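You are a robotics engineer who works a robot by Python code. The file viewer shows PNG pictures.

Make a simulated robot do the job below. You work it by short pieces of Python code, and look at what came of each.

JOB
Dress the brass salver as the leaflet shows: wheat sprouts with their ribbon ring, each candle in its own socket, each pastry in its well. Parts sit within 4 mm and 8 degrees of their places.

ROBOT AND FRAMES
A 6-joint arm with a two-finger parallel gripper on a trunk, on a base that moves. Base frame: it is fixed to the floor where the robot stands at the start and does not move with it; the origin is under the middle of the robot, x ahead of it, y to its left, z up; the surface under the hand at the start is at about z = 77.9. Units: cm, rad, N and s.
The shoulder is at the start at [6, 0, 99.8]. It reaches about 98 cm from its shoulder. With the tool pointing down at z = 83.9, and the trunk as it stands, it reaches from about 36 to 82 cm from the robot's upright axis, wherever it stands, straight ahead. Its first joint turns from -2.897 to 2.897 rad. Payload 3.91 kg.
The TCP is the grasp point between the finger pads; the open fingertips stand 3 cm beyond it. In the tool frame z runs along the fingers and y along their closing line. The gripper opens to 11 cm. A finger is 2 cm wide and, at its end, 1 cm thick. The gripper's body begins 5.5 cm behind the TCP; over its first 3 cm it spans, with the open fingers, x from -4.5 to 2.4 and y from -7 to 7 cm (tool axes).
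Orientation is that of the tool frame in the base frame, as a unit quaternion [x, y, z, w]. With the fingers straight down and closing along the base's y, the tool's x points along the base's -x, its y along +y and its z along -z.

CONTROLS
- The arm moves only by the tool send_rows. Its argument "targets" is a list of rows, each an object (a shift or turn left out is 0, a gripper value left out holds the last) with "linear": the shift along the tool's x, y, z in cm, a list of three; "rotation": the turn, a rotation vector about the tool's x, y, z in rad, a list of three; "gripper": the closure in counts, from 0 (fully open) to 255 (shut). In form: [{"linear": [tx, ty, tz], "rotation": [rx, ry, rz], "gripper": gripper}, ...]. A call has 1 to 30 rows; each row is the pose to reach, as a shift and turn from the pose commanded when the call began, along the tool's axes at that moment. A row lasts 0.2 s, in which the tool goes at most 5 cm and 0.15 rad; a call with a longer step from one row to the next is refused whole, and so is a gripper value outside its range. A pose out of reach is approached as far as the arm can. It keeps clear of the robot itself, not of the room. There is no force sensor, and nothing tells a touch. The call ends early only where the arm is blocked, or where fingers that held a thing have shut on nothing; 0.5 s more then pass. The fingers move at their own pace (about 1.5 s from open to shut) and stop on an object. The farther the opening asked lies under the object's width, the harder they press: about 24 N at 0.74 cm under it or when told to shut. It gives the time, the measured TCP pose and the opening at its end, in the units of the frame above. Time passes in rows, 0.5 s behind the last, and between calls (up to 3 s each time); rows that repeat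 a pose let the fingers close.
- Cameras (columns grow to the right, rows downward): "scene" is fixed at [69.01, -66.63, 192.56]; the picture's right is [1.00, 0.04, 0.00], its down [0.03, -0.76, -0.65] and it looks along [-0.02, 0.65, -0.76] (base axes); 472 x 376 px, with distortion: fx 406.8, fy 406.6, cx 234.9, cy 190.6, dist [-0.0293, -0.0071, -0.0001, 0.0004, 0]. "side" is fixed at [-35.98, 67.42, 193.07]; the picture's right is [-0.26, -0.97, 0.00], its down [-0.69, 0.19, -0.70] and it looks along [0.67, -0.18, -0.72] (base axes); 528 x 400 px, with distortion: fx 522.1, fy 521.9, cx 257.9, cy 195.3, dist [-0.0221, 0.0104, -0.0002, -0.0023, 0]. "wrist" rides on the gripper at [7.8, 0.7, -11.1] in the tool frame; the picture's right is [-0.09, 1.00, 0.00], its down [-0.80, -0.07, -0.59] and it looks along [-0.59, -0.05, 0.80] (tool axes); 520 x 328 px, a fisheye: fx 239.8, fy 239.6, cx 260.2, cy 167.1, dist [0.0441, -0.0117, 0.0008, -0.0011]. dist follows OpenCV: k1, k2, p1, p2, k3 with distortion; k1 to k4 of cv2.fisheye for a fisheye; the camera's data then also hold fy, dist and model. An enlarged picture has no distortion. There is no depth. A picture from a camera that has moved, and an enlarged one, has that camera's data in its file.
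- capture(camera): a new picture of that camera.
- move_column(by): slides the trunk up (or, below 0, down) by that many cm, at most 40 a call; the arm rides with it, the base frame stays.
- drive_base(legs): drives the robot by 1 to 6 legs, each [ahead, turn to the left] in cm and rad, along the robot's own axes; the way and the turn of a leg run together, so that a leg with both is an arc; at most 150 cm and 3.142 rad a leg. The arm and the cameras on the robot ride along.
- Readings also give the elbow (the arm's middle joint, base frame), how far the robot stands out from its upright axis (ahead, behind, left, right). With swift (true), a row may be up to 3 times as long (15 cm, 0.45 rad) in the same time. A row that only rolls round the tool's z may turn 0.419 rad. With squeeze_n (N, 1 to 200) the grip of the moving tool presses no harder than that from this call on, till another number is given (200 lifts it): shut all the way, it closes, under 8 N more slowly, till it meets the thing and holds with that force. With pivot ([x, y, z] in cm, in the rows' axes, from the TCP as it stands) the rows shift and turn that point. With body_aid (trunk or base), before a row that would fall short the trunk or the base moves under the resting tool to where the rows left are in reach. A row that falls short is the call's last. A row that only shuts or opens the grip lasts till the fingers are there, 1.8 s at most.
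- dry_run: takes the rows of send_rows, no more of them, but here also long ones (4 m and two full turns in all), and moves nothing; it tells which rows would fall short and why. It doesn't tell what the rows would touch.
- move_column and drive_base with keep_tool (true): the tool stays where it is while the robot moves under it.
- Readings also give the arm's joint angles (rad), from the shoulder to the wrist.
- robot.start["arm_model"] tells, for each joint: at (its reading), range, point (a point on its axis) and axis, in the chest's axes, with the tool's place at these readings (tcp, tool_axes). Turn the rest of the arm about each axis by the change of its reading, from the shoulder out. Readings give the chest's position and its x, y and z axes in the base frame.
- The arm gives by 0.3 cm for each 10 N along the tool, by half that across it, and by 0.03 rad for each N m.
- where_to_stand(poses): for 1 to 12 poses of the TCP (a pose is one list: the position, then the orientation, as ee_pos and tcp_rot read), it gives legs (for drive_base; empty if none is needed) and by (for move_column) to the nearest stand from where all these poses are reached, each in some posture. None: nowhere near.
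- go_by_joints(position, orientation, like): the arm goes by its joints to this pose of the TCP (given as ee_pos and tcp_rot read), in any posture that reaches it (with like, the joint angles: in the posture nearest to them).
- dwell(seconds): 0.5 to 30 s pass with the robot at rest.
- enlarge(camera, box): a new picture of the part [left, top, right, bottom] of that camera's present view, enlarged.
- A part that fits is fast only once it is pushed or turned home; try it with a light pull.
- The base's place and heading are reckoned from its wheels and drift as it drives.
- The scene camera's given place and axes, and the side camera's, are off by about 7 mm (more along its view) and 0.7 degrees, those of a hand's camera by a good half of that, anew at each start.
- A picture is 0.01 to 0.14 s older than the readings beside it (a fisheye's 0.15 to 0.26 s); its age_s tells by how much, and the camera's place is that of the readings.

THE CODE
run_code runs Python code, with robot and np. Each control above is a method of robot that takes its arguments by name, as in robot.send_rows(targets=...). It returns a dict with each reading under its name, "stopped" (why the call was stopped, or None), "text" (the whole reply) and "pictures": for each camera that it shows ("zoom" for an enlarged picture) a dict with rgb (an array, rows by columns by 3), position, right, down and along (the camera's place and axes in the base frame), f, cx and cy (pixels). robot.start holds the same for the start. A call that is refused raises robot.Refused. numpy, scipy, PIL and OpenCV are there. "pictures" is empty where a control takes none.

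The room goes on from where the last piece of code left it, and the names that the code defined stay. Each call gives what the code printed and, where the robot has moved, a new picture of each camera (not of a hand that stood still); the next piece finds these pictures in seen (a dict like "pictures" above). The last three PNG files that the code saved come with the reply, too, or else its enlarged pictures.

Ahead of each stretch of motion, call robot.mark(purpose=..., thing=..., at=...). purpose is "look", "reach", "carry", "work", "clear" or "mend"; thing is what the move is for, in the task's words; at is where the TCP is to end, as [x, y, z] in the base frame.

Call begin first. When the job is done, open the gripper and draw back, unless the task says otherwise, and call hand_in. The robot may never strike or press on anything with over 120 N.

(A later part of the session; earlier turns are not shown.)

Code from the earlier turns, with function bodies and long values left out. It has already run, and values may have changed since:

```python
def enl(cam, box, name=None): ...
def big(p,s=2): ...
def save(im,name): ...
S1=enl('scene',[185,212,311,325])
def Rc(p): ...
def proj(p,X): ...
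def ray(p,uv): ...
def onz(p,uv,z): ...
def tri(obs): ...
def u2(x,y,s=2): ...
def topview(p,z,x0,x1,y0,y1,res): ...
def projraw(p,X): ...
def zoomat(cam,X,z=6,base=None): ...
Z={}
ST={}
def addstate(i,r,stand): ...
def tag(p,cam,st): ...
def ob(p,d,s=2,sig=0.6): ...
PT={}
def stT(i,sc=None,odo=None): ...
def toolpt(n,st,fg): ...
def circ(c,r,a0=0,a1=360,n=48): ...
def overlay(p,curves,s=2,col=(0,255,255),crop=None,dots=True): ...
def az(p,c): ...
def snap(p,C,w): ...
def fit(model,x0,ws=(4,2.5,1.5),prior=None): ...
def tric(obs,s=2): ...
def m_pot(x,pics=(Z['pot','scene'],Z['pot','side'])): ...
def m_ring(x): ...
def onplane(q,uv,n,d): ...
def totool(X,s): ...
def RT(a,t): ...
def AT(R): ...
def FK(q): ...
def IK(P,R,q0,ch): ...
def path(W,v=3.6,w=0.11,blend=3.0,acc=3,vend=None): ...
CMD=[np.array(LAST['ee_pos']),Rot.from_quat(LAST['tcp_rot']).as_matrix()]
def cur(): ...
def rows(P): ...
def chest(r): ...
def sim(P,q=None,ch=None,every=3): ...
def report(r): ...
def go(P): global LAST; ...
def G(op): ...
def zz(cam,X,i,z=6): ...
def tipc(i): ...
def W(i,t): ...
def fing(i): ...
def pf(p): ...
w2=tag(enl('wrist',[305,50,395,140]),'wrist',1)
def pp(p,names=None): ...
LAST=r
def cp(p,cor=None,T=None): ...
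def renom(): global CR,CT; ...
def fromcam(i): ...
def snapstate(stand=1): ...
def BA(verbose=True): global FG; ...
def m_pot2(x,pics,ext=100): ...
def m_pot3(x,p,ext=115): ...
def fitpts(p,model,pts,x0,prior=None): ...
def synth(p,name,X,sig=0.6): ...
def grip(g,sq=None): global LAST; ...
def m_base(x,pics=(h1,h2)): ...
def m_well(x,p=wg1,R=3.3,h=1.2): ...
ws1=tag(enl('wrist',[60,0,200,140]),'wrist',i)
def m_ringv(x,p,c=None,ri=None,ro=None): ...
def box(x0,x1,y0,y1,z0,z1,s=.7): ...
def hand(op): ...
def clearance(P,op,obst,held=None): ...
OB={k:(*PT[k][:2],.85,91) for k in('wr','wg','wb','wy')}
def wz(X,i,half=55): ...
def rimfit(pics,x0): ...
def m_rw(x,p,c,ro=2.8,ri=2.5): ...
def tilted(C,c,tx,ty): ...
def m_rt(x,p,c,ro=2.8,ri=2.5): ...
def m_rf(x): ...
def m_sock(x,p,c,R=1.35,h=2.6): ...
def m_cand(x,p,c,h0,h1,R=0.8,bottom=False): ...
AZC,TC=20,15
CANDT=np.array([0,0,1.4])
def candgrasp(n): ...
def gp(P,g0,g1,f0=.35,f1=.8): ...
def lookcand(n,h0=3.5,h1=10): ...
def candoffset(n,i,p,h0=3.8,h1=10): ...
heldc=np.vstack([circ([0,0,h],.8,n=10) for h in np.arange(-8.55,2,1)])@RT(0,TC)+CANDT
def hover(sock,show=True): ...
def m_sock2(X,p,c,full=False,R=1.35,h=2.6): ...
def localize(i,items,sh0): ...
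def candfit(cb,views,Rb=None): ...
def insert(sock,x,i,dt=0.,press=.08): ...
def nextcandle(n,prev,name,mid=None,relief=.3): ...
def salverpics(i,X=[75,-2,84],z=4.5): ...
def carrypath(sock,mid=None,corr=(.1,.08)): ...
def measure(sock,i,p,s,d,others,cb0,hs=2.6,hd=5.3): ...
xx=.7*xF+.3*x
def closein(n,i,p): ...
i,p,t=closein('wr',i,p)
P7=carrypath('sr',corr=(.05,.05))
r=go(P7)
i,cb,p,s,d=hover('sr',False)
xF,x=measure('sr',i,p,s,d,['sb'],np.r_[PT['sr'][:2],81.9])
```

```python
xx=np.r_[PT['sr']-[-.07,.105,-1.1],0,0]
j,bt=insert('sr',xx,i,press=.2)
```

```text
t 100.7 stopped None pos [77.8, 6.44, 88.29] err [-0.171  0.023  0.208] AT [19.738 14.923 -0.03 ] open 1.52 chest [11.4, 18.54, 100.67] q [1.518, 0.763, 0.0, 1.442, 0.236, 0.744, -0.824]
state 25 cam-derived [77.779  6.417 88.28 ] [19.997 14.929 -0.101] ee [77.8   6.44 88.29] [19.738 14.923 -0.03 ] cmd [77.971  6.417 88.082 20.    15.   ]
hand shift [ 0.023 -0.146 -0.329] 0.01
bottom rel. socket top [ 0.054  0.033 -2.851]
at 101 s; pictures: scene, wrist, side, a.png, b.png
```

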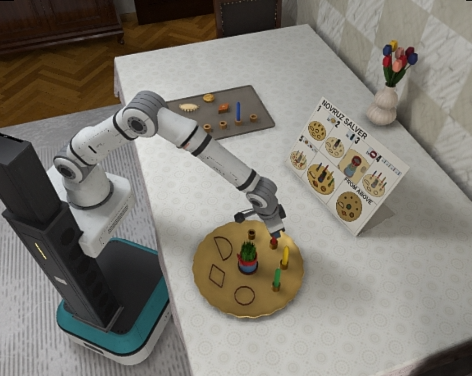

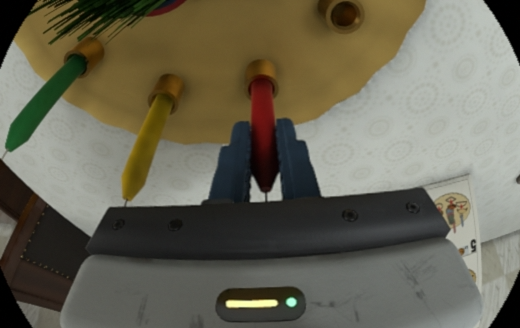

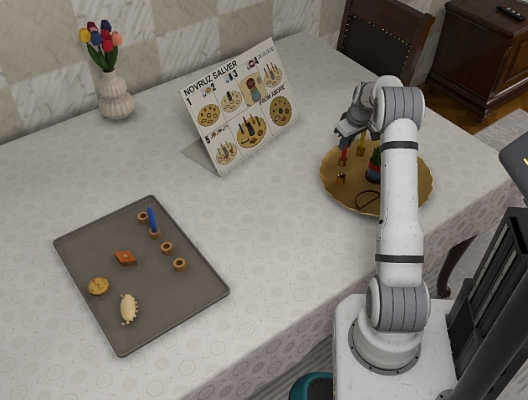

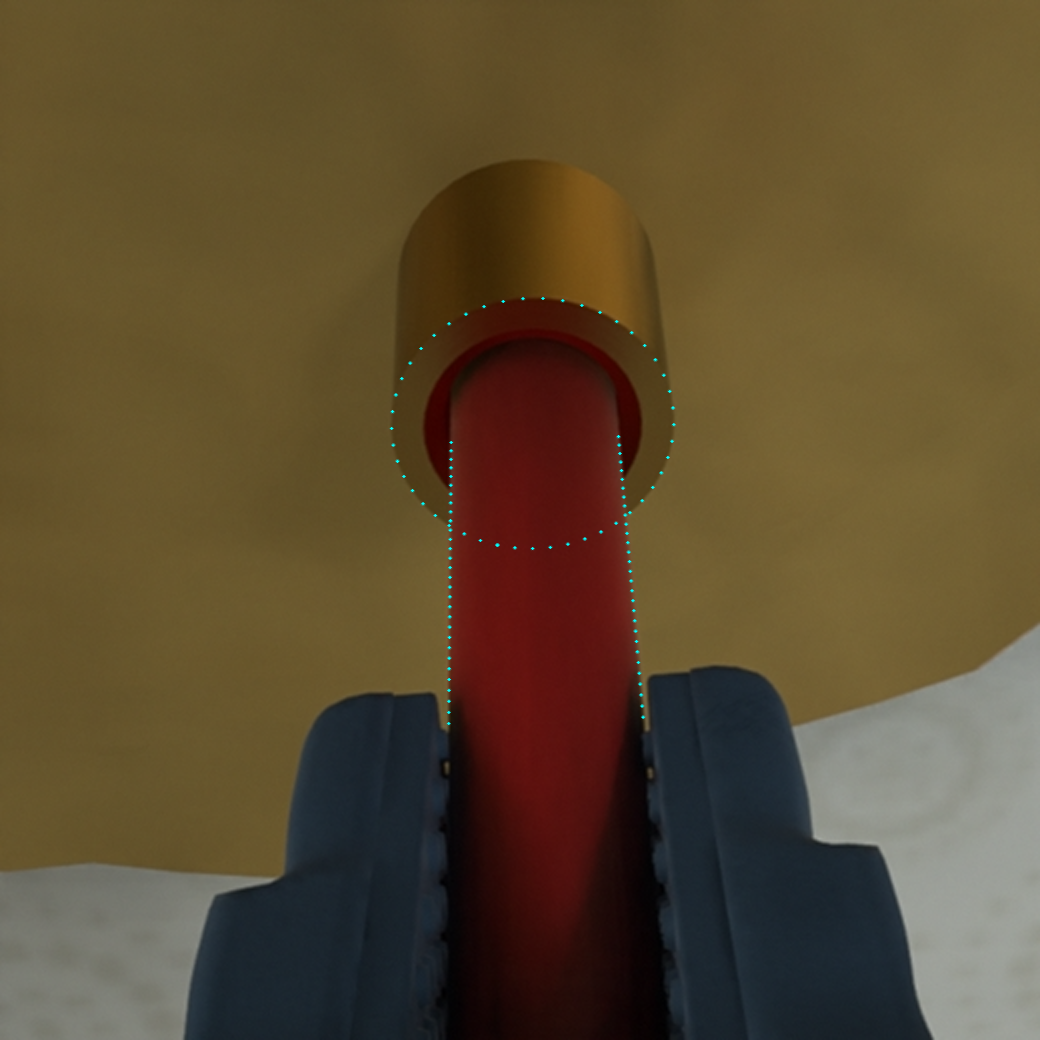

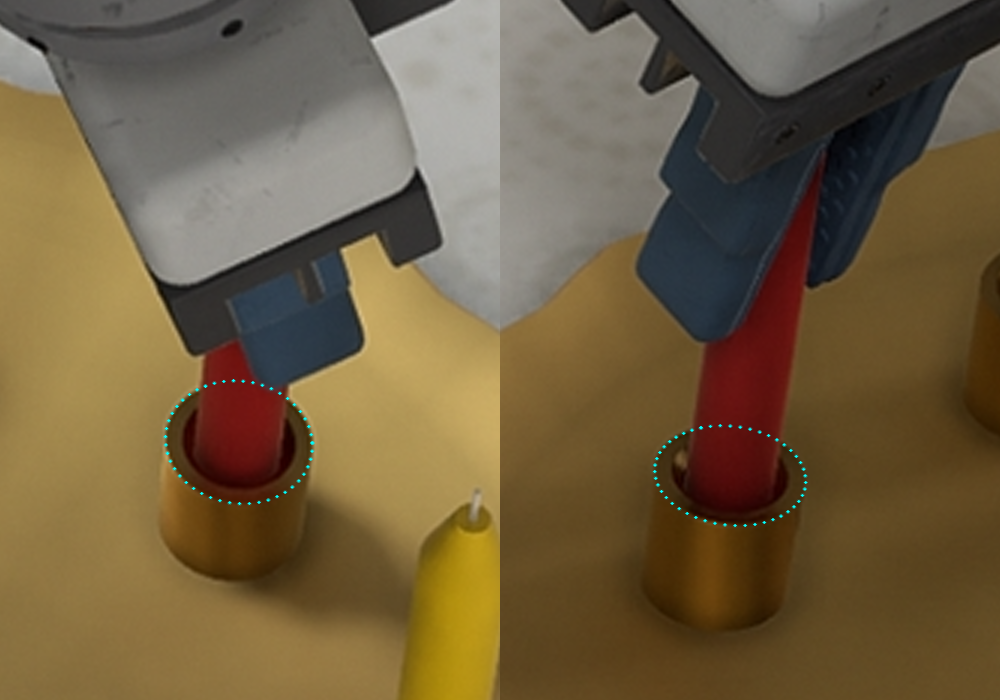

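```python
OB['cr']=(*PT['sr'][:2],.85,90.8)
i,p,s=nextcandle('wb','red candle','blue candle',relief=.15)
a,b=salverpics(i); candoffset('wb',i,p)
```

```text
0 [77.7  6.3 89.5 20.  15. ] [ 1.52  0.73  1.44  0.23  0.78 -0.82] 0.0
8 [70.2 32.1 97.7 20.  15. ] [ 1.08  0.41  1.76  0.09  0.72 -0.29] 0.0
16 [63.1 66.9 97.8 20.  15. ] [ 0.46  0.6   1.43 -0.13  0.87  0.47] 0.0
18 [63.5 68.7 95.1 20.  15. ] [ 0.44  0.66  1.4  -0.14  0.84  0.49] 0.0
rows 19 max joint step 0.11
clear wb (0.95, 'fin-1', 19.0)
clear cr (0.82, 'fin-1', 1.4)
t 101.8 stopped None pos [77.92, 6.38, 88.09] err [-0.051 -0.037 -0.142] AT [19.752 14.942  0.081] open 3.53 chest [11.44, 18.53, 100.65] q [1.518, 0.764, 0.0, 1.443, 0.236, 0.742, -0.824]
t 106.1 stopped None pos [63.39, 68.71, 95.14] err [-0.065  0.043  0.026] AT [19.738 14.923 -0.03 ] open 3.53 chest [11.44, 18.55, 100.66] q [0.438, 0.672, 0.0, 1.407, -0.141, 0.831, 0.497]
state 26 cam-derived [63.453 68.596 95.052] [20.023 14.83  -0.102] ee [63.39 68.71 95.14] [19.738 14.923 -0.03 ] cmd [63.455 68.667 95.114 20.    15.   ]
wb seen at [65.418 69.355] shift [-0.02  -0.015] in tool [0.051 0.055 8.419] 0.24
at 106 s; pictures: scene, wrist, side, a.png, b.png, c.png
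```

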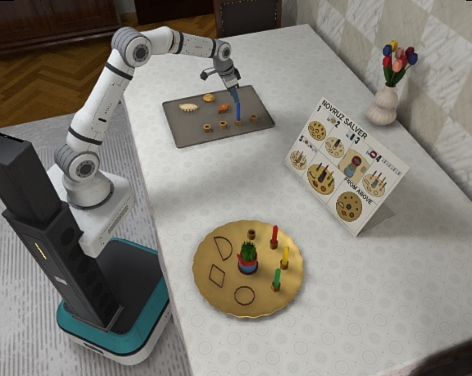

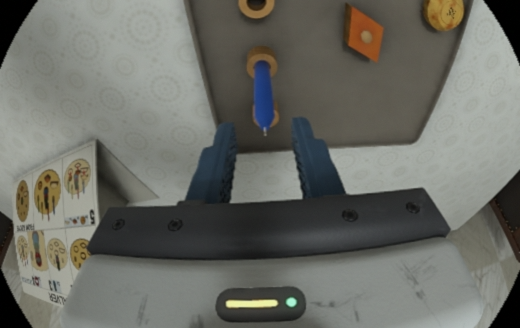

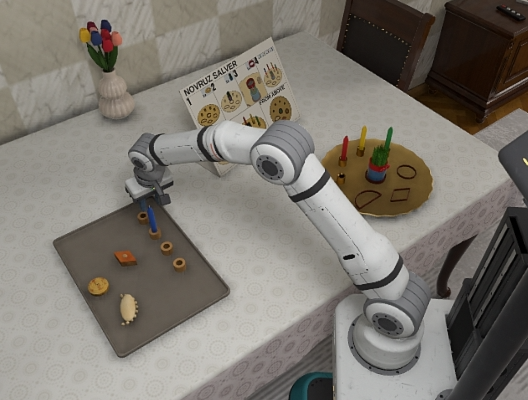

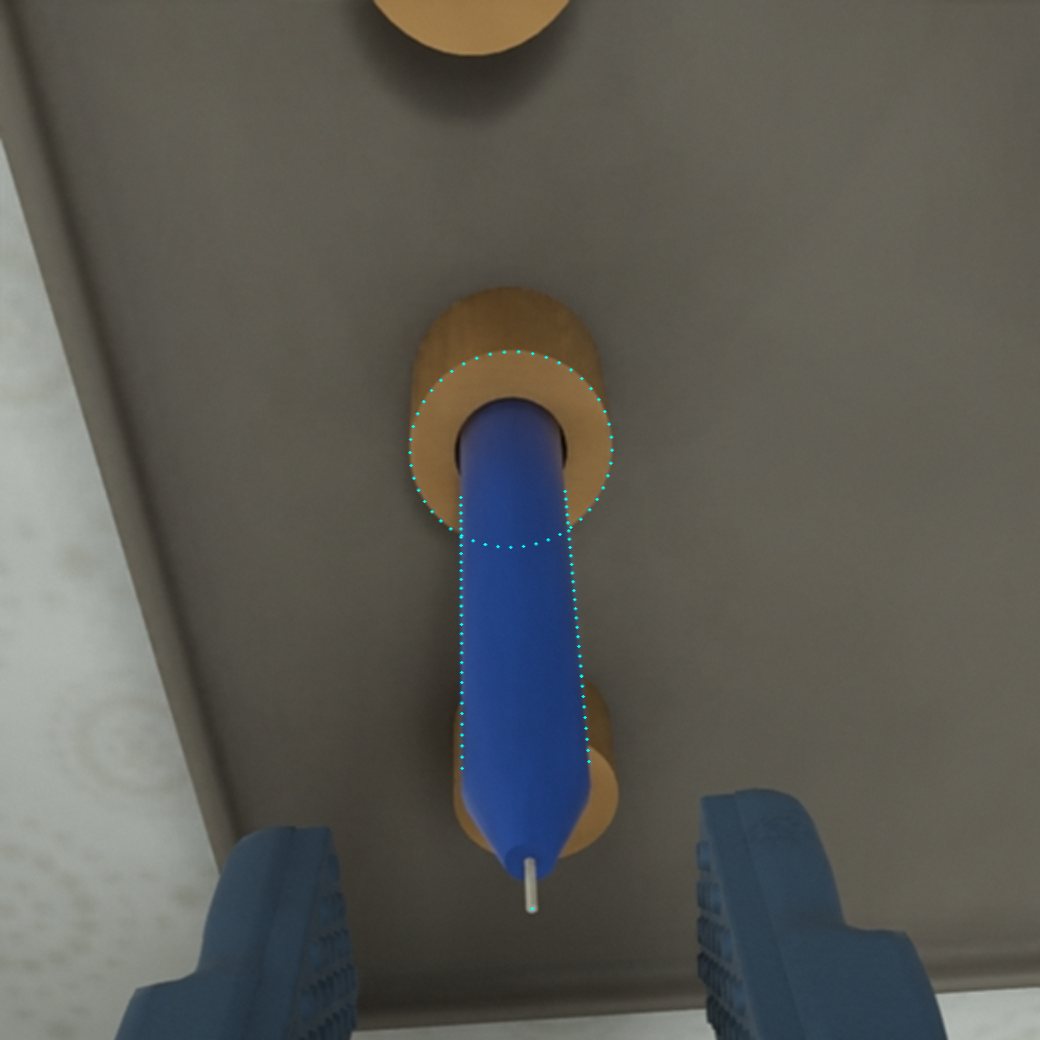

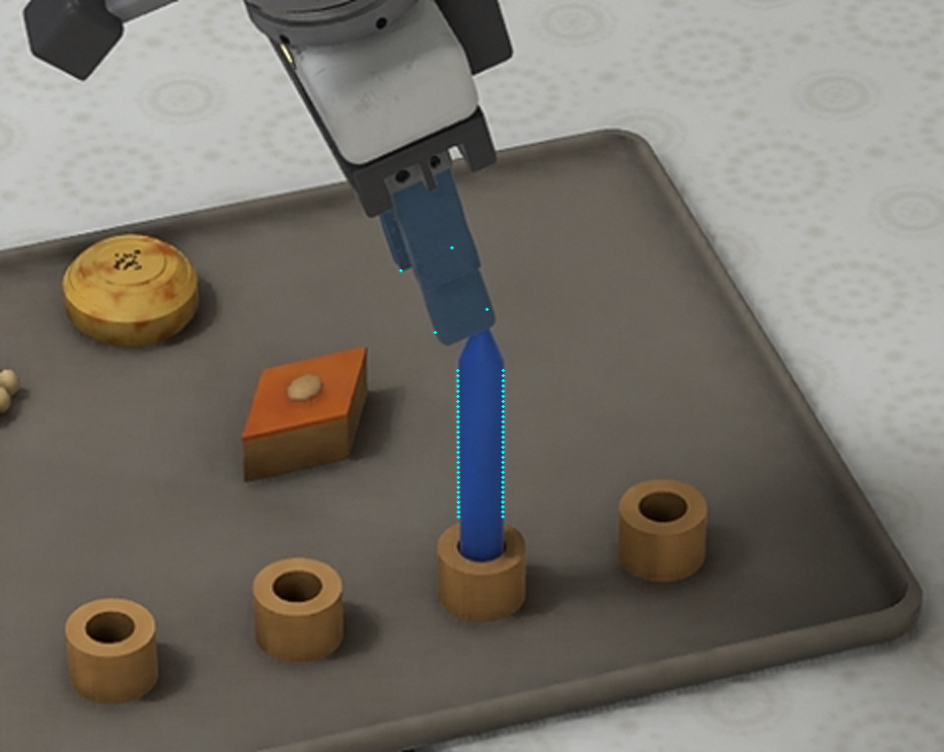

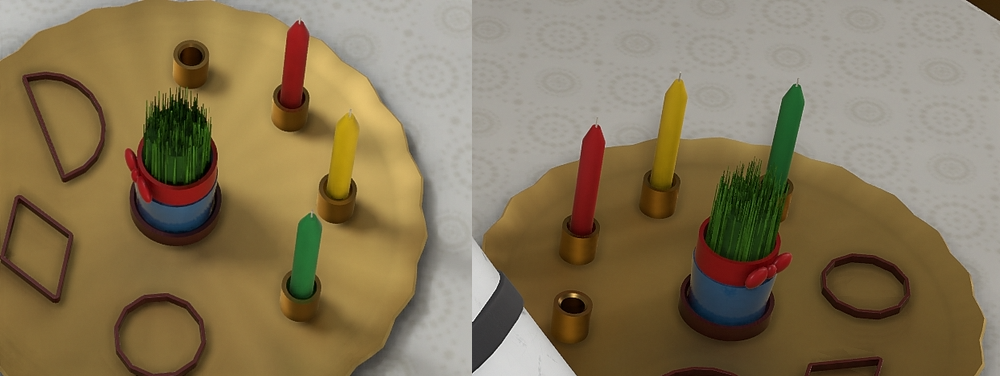

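```python
i,p,t=closein('wb',i,p); assert abs(t[1])<.12
OB.pop('wb'); OB.pop('hwb')
TG=t.copy()
P7=carrypath('sb',corr=(0.0,.1)); sim(P7,every=8); clearance(P7,1.6,OB,heldc)
r=grip(255,15); assert 1.2<r['opening']<1.8
robot.mark(purpose='carry',thing='blue candle',at=(P7[-1][:3]-[0,0,3.9]).tolist())
r=go(P7)
i,cb,p,s,d=hover('sb',False)
xF,x=measure('sb',i,p,s,d,[],np.r_[PT['sb'][:2],81.9])
```

```text
wb seen at [65.418 69.355] shift [-0.02  -0.015] in tool [0.051 0.055 8.419] 0.24
[65.102 69.25  88.315 20.    15.   ] [65.097 69.247 88.252]
t 107.6 stopped None pos [65.1, 69.3, 88.27] err [-0.002  0.05  -0.045] AT [19.752 14.942  0.081] open 3.53 chest [11.44, 18.54, 100.65] q [0.45, 0.789, 0.0, 1.389, -0.154, 0.73, 0.506]
state 27 cam-derived [65.105 69.15  88.163] [20.01  14.887 -0.148] ee [65.1  69.3  88.27] [19.752 14.942  0.081] cmd [65.102 69.25  88.315 20.    15.   ]
wb seen at [65.499 69.352] shift [ 0.062 -0.019] in tool [-0.101  0.058  1.334] 0.25
0 [65.1 69.2 88.7 20.  15. ] [ 0.45  0.77  1.38 -0.15  0.75  0.5 ] 0.0
8 [66.8 51.  96.3 20.  15. ] [ 0.72  0.47  1.7  -0.05  0.72  0.17] 0.0
16 [70.  15.2 96.3 20.  15. ] [ 1.41  0.43  1.76  0.2   0.74 -0.69] 0.0
19 [70.5 10.  91.9 20.  15. ] [ 1.5   0.53  1.74  0.25  0.68 -0.83] 0.0
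rows 20 max joint step 0.11
clear sb (1.16, 'held', 19.0)
t 109.1 stopped None pos [65.09, 69.26, 88.15] err [-0.012  0.01  -0.165] AT [19.752 14.942  0.081] open 1.54 chest [11.45, 18.55, 100.65] q [0.449, 0.789, 0.0, 1.391, -0.154, 0.728, 0.506]
t 113.4 stopped None pos [70.25, 10.04, 91.8] err [-0.222  0.001 -0.115] AT [19.835 14.901 -0.157] open 1.54 chest [11.45, 18.53, 100.66] q [1.497, 0.536, 0.0, 1.747, 0.251, 0.663, -0.829]
state 28 cam-derived [70.253  9.95  92.015] [20.035 14.799 -0.008] ee [70.25 10.04 91.8 ] [19.835 14.901 -0.157] cmd [70.472 10.039 91.915 20.    15.   ]
hand shift [ 0.175 -0.006  0.126] 0.01
fixed [70.873 10.099 82.072 -0.008 -0.006  0.79   0.792  0.79 ] 0.22 delta [-0.005  0.046 -1.274]
joint [70.862 10.097 82.067 -0.001  0.006  0.786  0.794  0.799] 0.24 delta [ 0.006  0.048 -1.269]
a priori [70.84  10.094 82.328]
at 113 s; pictures: scene, wrist, side, a.png, b.png
```

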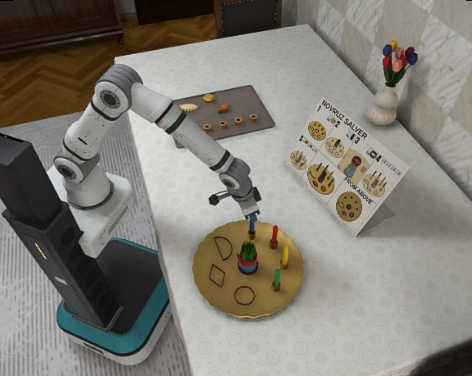

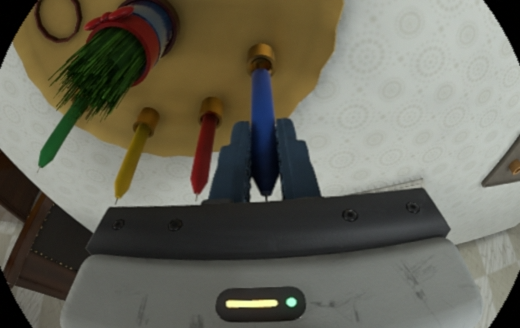

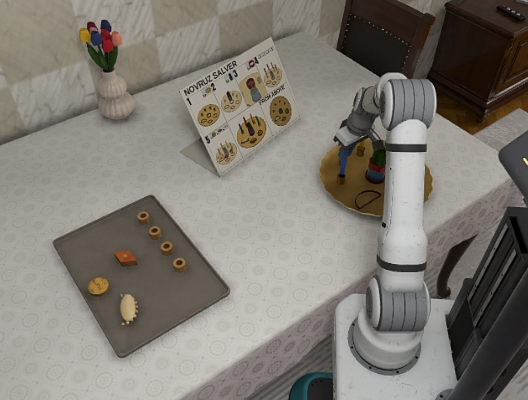

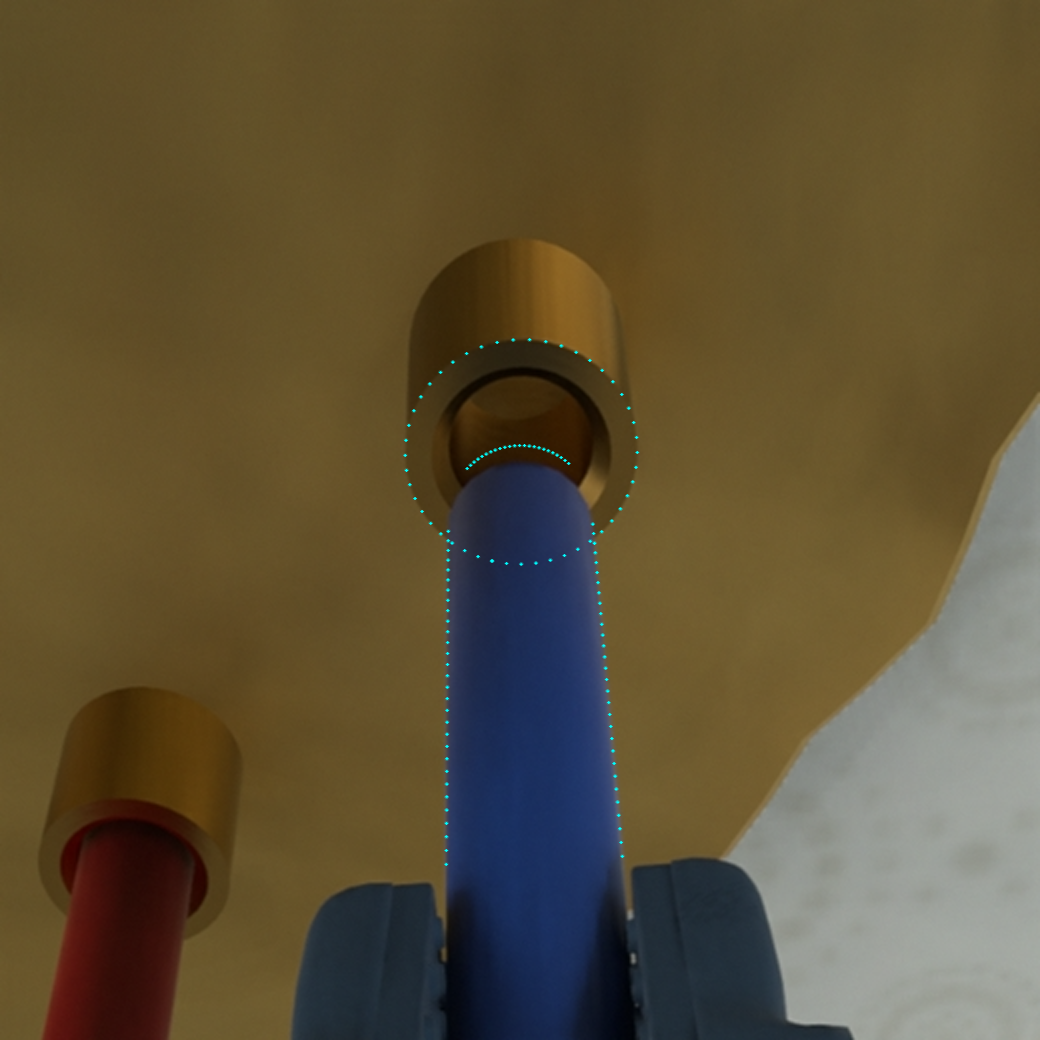

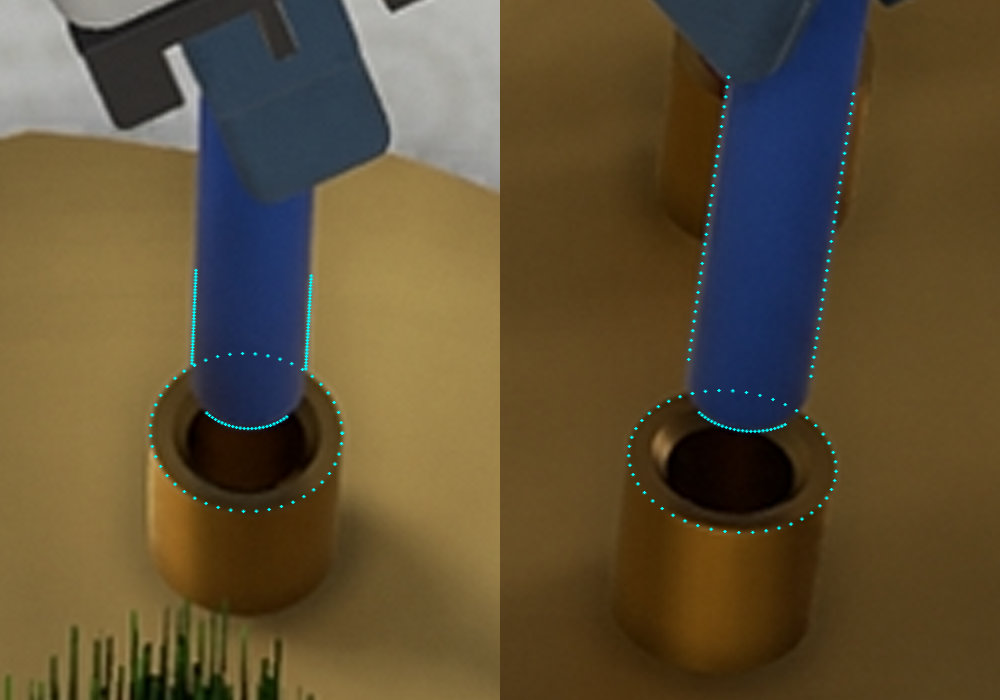

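```python
xx=np.r_[PT['sb']-[-.02,.02,-1.22],0,0]
j,bt=insert('sb',xx,i,press=.15)
GS=zz('scene',[50,80,79],j,6); GD=zz('side',[48,83,79],j,6); KD=zz('side',[57,79,79],j,6)
g0=np.r_[PT['gog'][:2],78.35]
def m_gog(x,p,c):
    a=az(p,c); return [(p,circ([x[0],x[1],x[2]],x[3],a-70,a+70)),(p,circ([x[0],x[1],x[2]+x[4]],x[5],a-120,a+120,72)),(p,circ([x[0],x[1],x[2]+x[6]],x[7],a-100,a+100))]
q=cp(GD); print(PT['gog'])
xg0=[*g0,2.5,1.3,2.55,2.2,1.25]
xgo,e=fit(lambda x:sum([m_gog(x,p_,g0) for p_ in (GS,GD,w2)],[]),xg0,ws=(3,2,1.5)); print(xgo,e)
save(np.hstack([overlay(p_,[C for q,C in m_gog(xgo,p_,g0)],s=s_,crop=(g0+[0,0,1],500,500)) for p_,s_ in ((GS,6),(GD,3),(w2,3))]),'c')
```

```text
t 115.6 stopped None pos [70.37, 10.0, 88.08] err [-0.082 -0.059  0.135] AT [19.947 14.898 -0.172] open 1.54 chest [11.41, 18.54, 100.66] q [1.497, 0.593, 0.0, 1.773, 0.283, 0.583, -0.866]
state 29 cam-derived [70.221  9.921 88.244] [20.009 14.951 -0.097] ee [70.37 10.   88.08] [19.947 14.898 -0.172] cmd [70.452 10.059 87.945 20.    15.   ]
hand shift [-0.067  0.086 -0.182] 0.01
bottom rel. socket top [-0.049  0.031 -2.732]
[51.569 86.289 80.628]
[51.612 86.294 78.175  2.391  1.461  2.597  2.289  1.296] 0.2031980673899518
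at 116 s; pictures: scene, wrist, side, a.png, b.png, c.png
```

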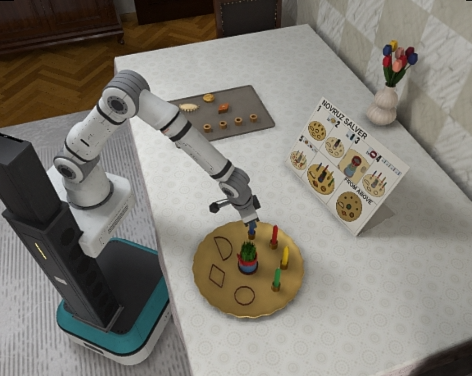

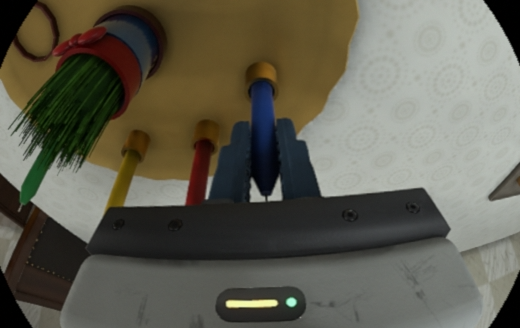

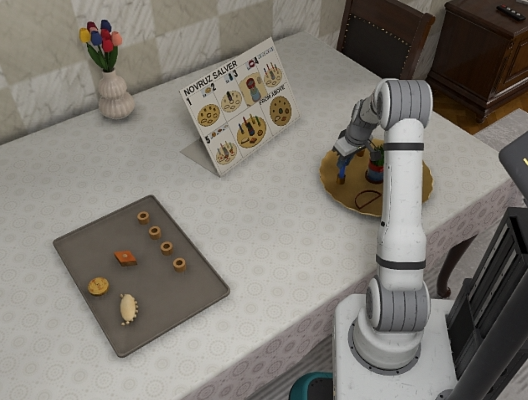

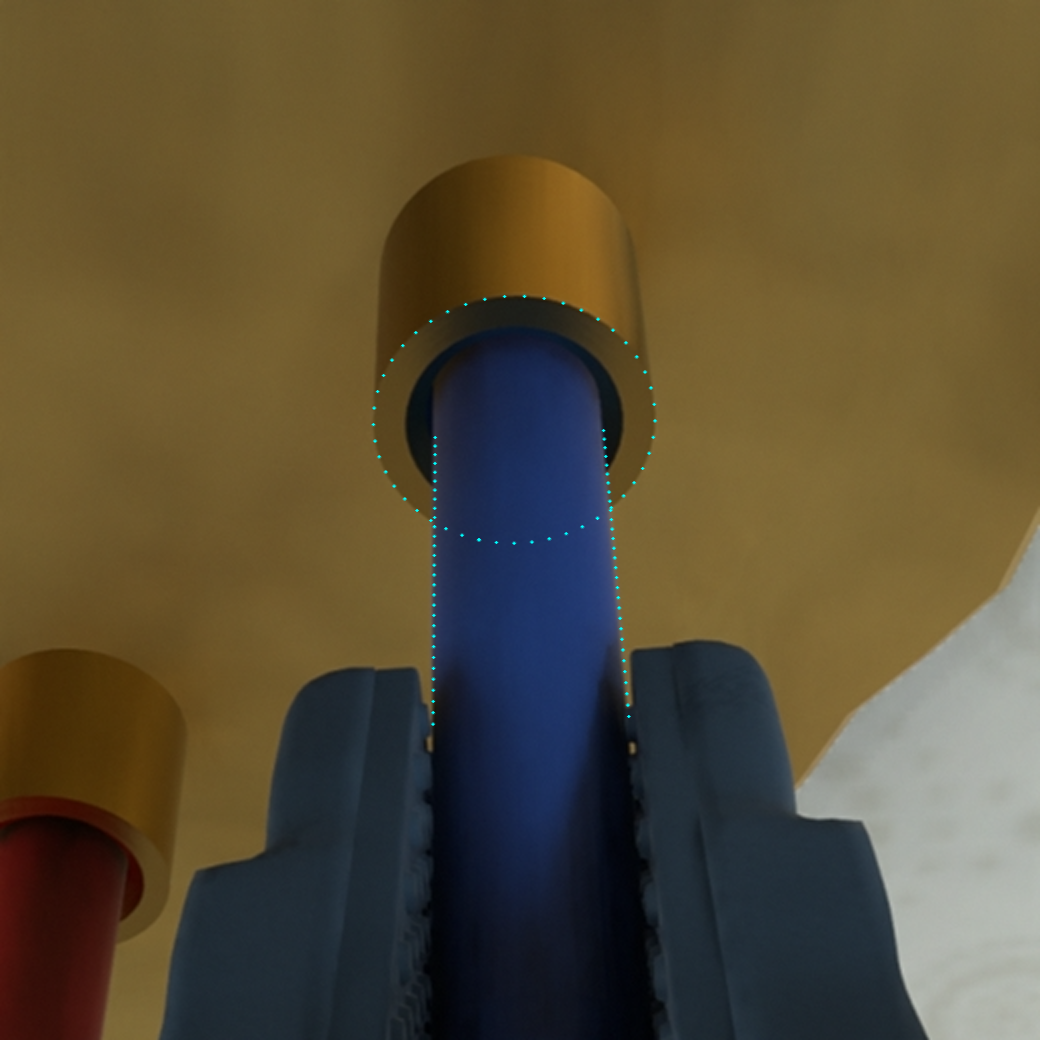

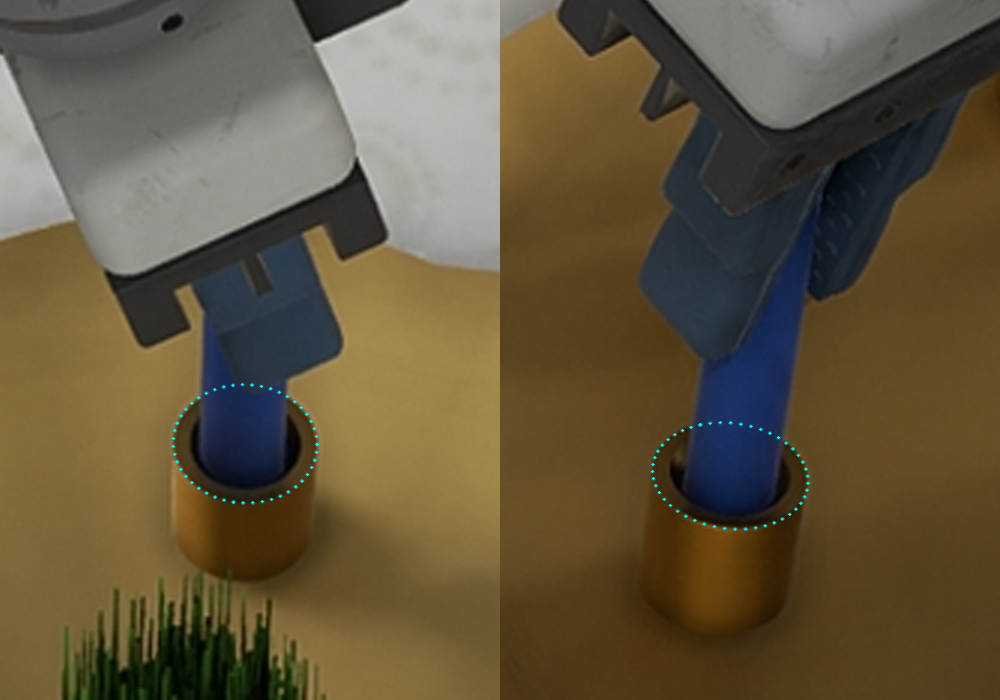

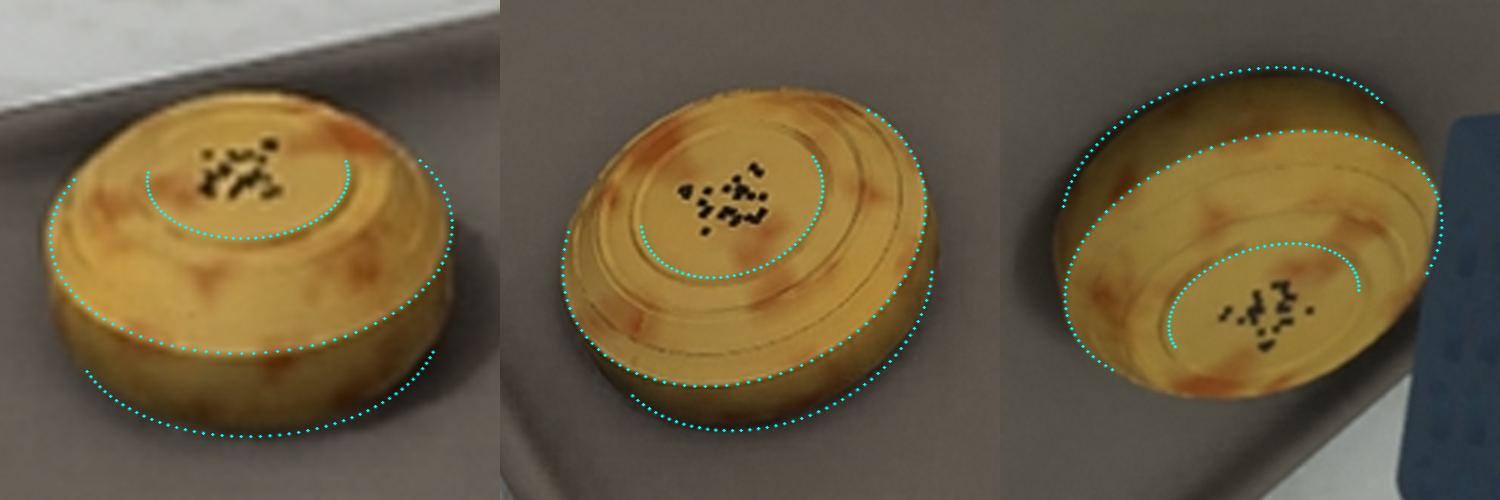

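```python
def seg(a,b,n=12,m=.12): t=np.linspace(m,1-m,n)[:,None]; return np.array(a)*(1-t)+np.array(b)*t
def poly(V,n=10): return [seg(V[k],V[(k+1)%len(V)],n) for k in range(len(V))]
def wellcurves(p,Vi,Vo,h=.6):
    """inner and outer top outlines, counter-clockwise; gives the edges that stand against the brass"""
    C=cp(p)['position']; L=[]
    for k in range(len(Vi)):
        a,b=Vi[k],Vi[(k+1)%len(Vi)]; ao,bo=Vo[k],Vo[(k+1)%len(Vi)]; nrm=np.array([b[1]-a[1],a[0]-b[0],0])
        if nrm@(C-a)>0: L+=[seg(a,b),seg(ao,bo)-[0,0,h]]
        else: L+=[seg(a,b)-[0,0,h],seg(ao,bo)]
    return [(p,c) for c in L]
def gon(c,ap,ph): return circ(c,ap/np.cos(np.pi/12),ph,ph+330,12)
c,e=tric([(Z['wells','scene'],(651,657)),(Z['wells','side'],(697,198))]); print(c,e)
v=onz(cp(Z['wells','side']),u2(668,127),78.8)-c; ph=np.degrees(np.arctan2(v[1],v[0]))%30; print(ph)
pics=(S1,Z['wells','scene'],Z['wells','side'],ws1)
RW,e=fit(lambda x:sum([wellcurves(p_,gon(x[:3],x[3],x[5]),gon(x[:3],x[4],x[5]),x[6]) for p_ in pics],[]),[*c,2.8,3.08,ph,.6],ws=(2,1.5,1.25)); print('round well',RW,e)
def rh(c,a,b,ph):
    u=np.array([np.cos(np.radians(ph)),np.sin(np.radians(ph)),0]); v=np.array([-u[1],u[0],0]); return np.array([c+a*u,c+b*v,c-a*u,c-b*v])
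def rho(c,a,b,ph,t): k=1+t*np.hypot(a,b)/(a*b); return rh(c,a*k,b*k,ph)
DC=np.mean([PT[k] for k in('d1','d2','d3','d4')],0)
DW,e=fit(lambda x:sum([wellcurves(p_,rh(x[:3],*x[3:6]),rho(x[:3],*x[3:7]),x[7]) for p_ in pics[:3]],[]),[*DC,3.95,2.3,111.3,.28,.6],ws=(2,1.5,1.25)); print('diamond well',DW,e)
PC=np.mean([PT[k] for k in('pf','pl','pn','pr')],0); v=PT['pf']-PT['pn']; print('pakhlava',PC,np.linalg.norm(v)/2,np.linalg.norm(PT['pl']-PT['pr'])/2,np.degrees(np.arctan2(v[1],v[0])))
rim,e=tric([(Z['pot','scene'],(612,267)),(Z['pot','side'],(258,520))]); print('rim corner',rim,e)
q=cp(Z['past','side']); n_=np.array([np.cos(np.radians(109.6)),np.sin(np.radians(109.6)),0])
for uv in [(215,390),(200,398)]: print('rim from goghal',(onz(q,u2(*uv),rim[2])-g0)@n_)
im=np.hstack([topview(cp(p_),78.79,55,67,-1,11,.025) for p_ in (Z['wells','scene'],Z['wells','side'])]); save(im,'a')
im=np.hstack([topview(cp(p_),78.88,37,49,74,86,.025) for p_ in (Z['past','side'],w2)]); save(im,'b')
save(np.hstack([overlay(p_,[C for q,C in wellcurves(p_,gon(RW[:3],RW[3],RW[5]),gon(RW[:3],RW[4],RW[5]))+wellcurves(p_,rh(DW[:3],*DW[3:6]),rho(DW[:3],*DW[3:7]))],s=3,crop=([64,-8,79],700,800)) for p_ in pics[1:3]]),'c')
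print({k:PT[k] for k in('b0','b5','b10','pole','c1','c2')})
```

```text
[ 68.684 -11.719  78.82 ] [np.float64(0.010191667601380325), np.float64(0.01019166760138674)]
18.10125718861571
round well [ 68.662 -11.751  78.842   2.79    3.074  21.045   0.6  ] 0.23202755764026348
diamond well [ 59.916  -5.12   78.84    4.131   2.415 111.193   0.302   0.563] 0.02524111953870279
pakhlava [58.717 78.448 80.357] 3.58313193853841 2.0958257815273265 51.236360150022115
rim corner [71.386 97.712 78.282] [np.float64(0.21103595890598947), np.float64(0.21103595890597787)]
rim from goghal 3.8115949557698166
rim from goghal 4.157240163212268
{'b0': array([38.792, 81.387, 78.914]), 'b5': array([42.811, 77.504, 78.87 ]), 'b10': array([47.227, 80.929, 78.905]), 'pole': array([42.429, 79.64 , 80.413]), 'c1': array([58.292,  9.234, 78.744]), 'c2': array([61.682,  0.556, 78.737])}
at 116 s; pictures: a.png, b.png, c.png
```

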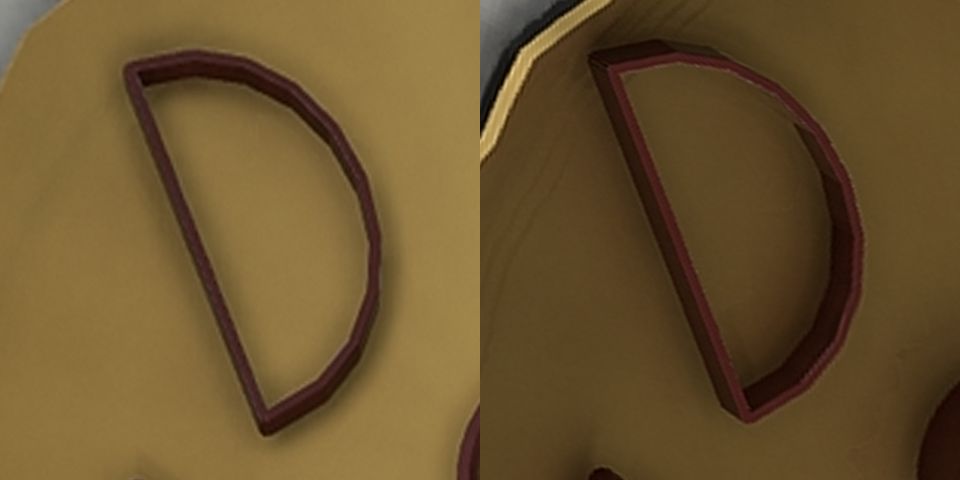

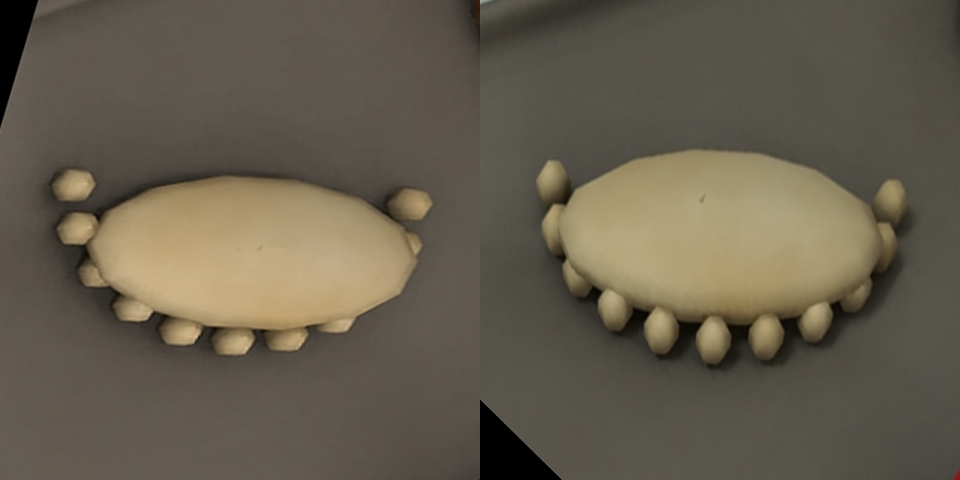

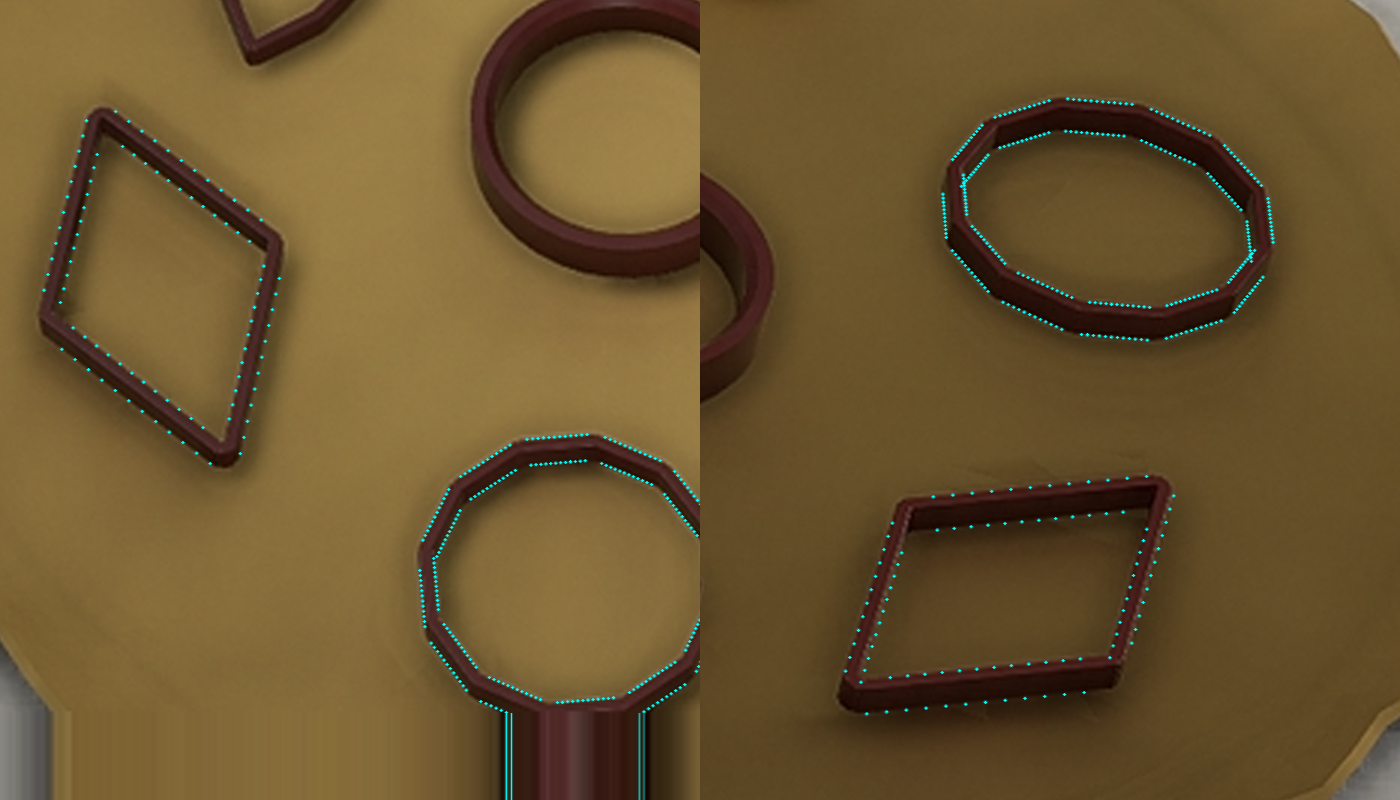

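```python
OB['cb']=(*PT['sb'][:2],.85,90.8)
OB.update({'h'+k:(*PT[k][:2],1.65,80.6) for k in('wr','wg','wb','wy')})
c0=cur(); c1=c0+[0,0,.1,0,0]; back=c1[:3]-CMD[1]@[0,0,8.5]
Pg=np.r_[xgo[:2]+[.05,.1],82.05]
P=path([c1,[*back,AZC,TC],[*Pg[:2]+[.3,-2],90,80,0],[*Pg[:2],86.5,80,0]],v=4.6,blend=1.8)
sim(P,every=4); clearance(P[:6],3.6,OB); clearance(np.vstack([P[5:],[*Pg,80,0]]),6.8,OB)
robot.mark(purpose='clear',thing='blue candle',at=back.tolist())
go([np.r_[c0+[0,0,.05*k,0,0],G(3.6)] for k in(1,2)]); assert LAST['opening']>2.8
robot.mark(purpose='reach',thing='round pastry',at=Pg.tolist())
go(gp(P,G(3.6),G(6.8)))
i=snapstate(); p=wz(g0+[0,0,1],i,55); s=zz('scene',[51,86,83],i,6); d=zz('side',[51,86,82],i,6)
save(overlay(p,[C for q,C in m_gog(xgo,p,g0)]),'a'); save(np.hstack([overlay(q_,[C for q,C in m_gog(xgo,q_,g0)],s=1)[:376] for q_ in (s,d)]),'b')
a,b=salverpics(i,[72,0,84],4)
```

```text
0 [70.1  9.9 89.3 20.  15. ] [ 1.5   0.56  1.77  0.27  0.62 -0.86] 0.0
4 [66.3 18.8 95.5 27.6 13.1] [ 1.35  0.37  1.88  0.21  0.72 -0.78] 0.0
8 [62.4 36.6 94.  41.8  9.5] [ 0.98  0.35  1.95  0.13  0.7  -0.6 ] 0.0
12 [58.5 54.5 92.5 56.1  6. ] [ 0.62  0.47  1.8   0.06  0.78 -0.44] 0.0
16 [54.6 72.3 91.  70.3  2.4] [ 0.34  0.71  1.41  0.02  0.98 -0.38] 0.0
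20 [51.8 85.8 87.5 80.   0. ] [ 0.18  1.04  0.87  0.    1.23 -0.38] 0.0
21 [51.7 86.4 86.5 80.   0. ] [ 0.18  1.07  0.85  0.    1.23 -0.37] 0.0
rows 22 max joint step 0.18
clear cb (0.6, 'fin-1', 1.5)
t 116.6 stopped None pos [70.28, 10.01, 87.97] err [-0.172 -0.049 -0.075] AT [19.947 14.898 -0.172] open 3.52 chest [11.44, 18.53, 100.65] q [1.497, 0.595, 0.0, 1.775, 0.284, 0.579, -0.869]
t 121.5 stopped None pos [51.62, 86.45, 86.36] err [-0.042  0.056 -0.14 ] AT [80.022  0.088 -0.074] open 6.94 chest [11.44, 18.55, 100.66] q [0.176, 1.077, 0.0, 0.85, 0.0, 1.215, -0.374]
state 30 cam-derived [51.671 86.36  86.464] [80.166 -0.04   0.04 ] ee [51.62 86.45 86.36] [80.022  0.088 -0.074] cmd [51.662 86.394 86.5   80.     0.   ]
at 121 s; pictures: scene, wrist, side, a.png, b.png, c.png
```

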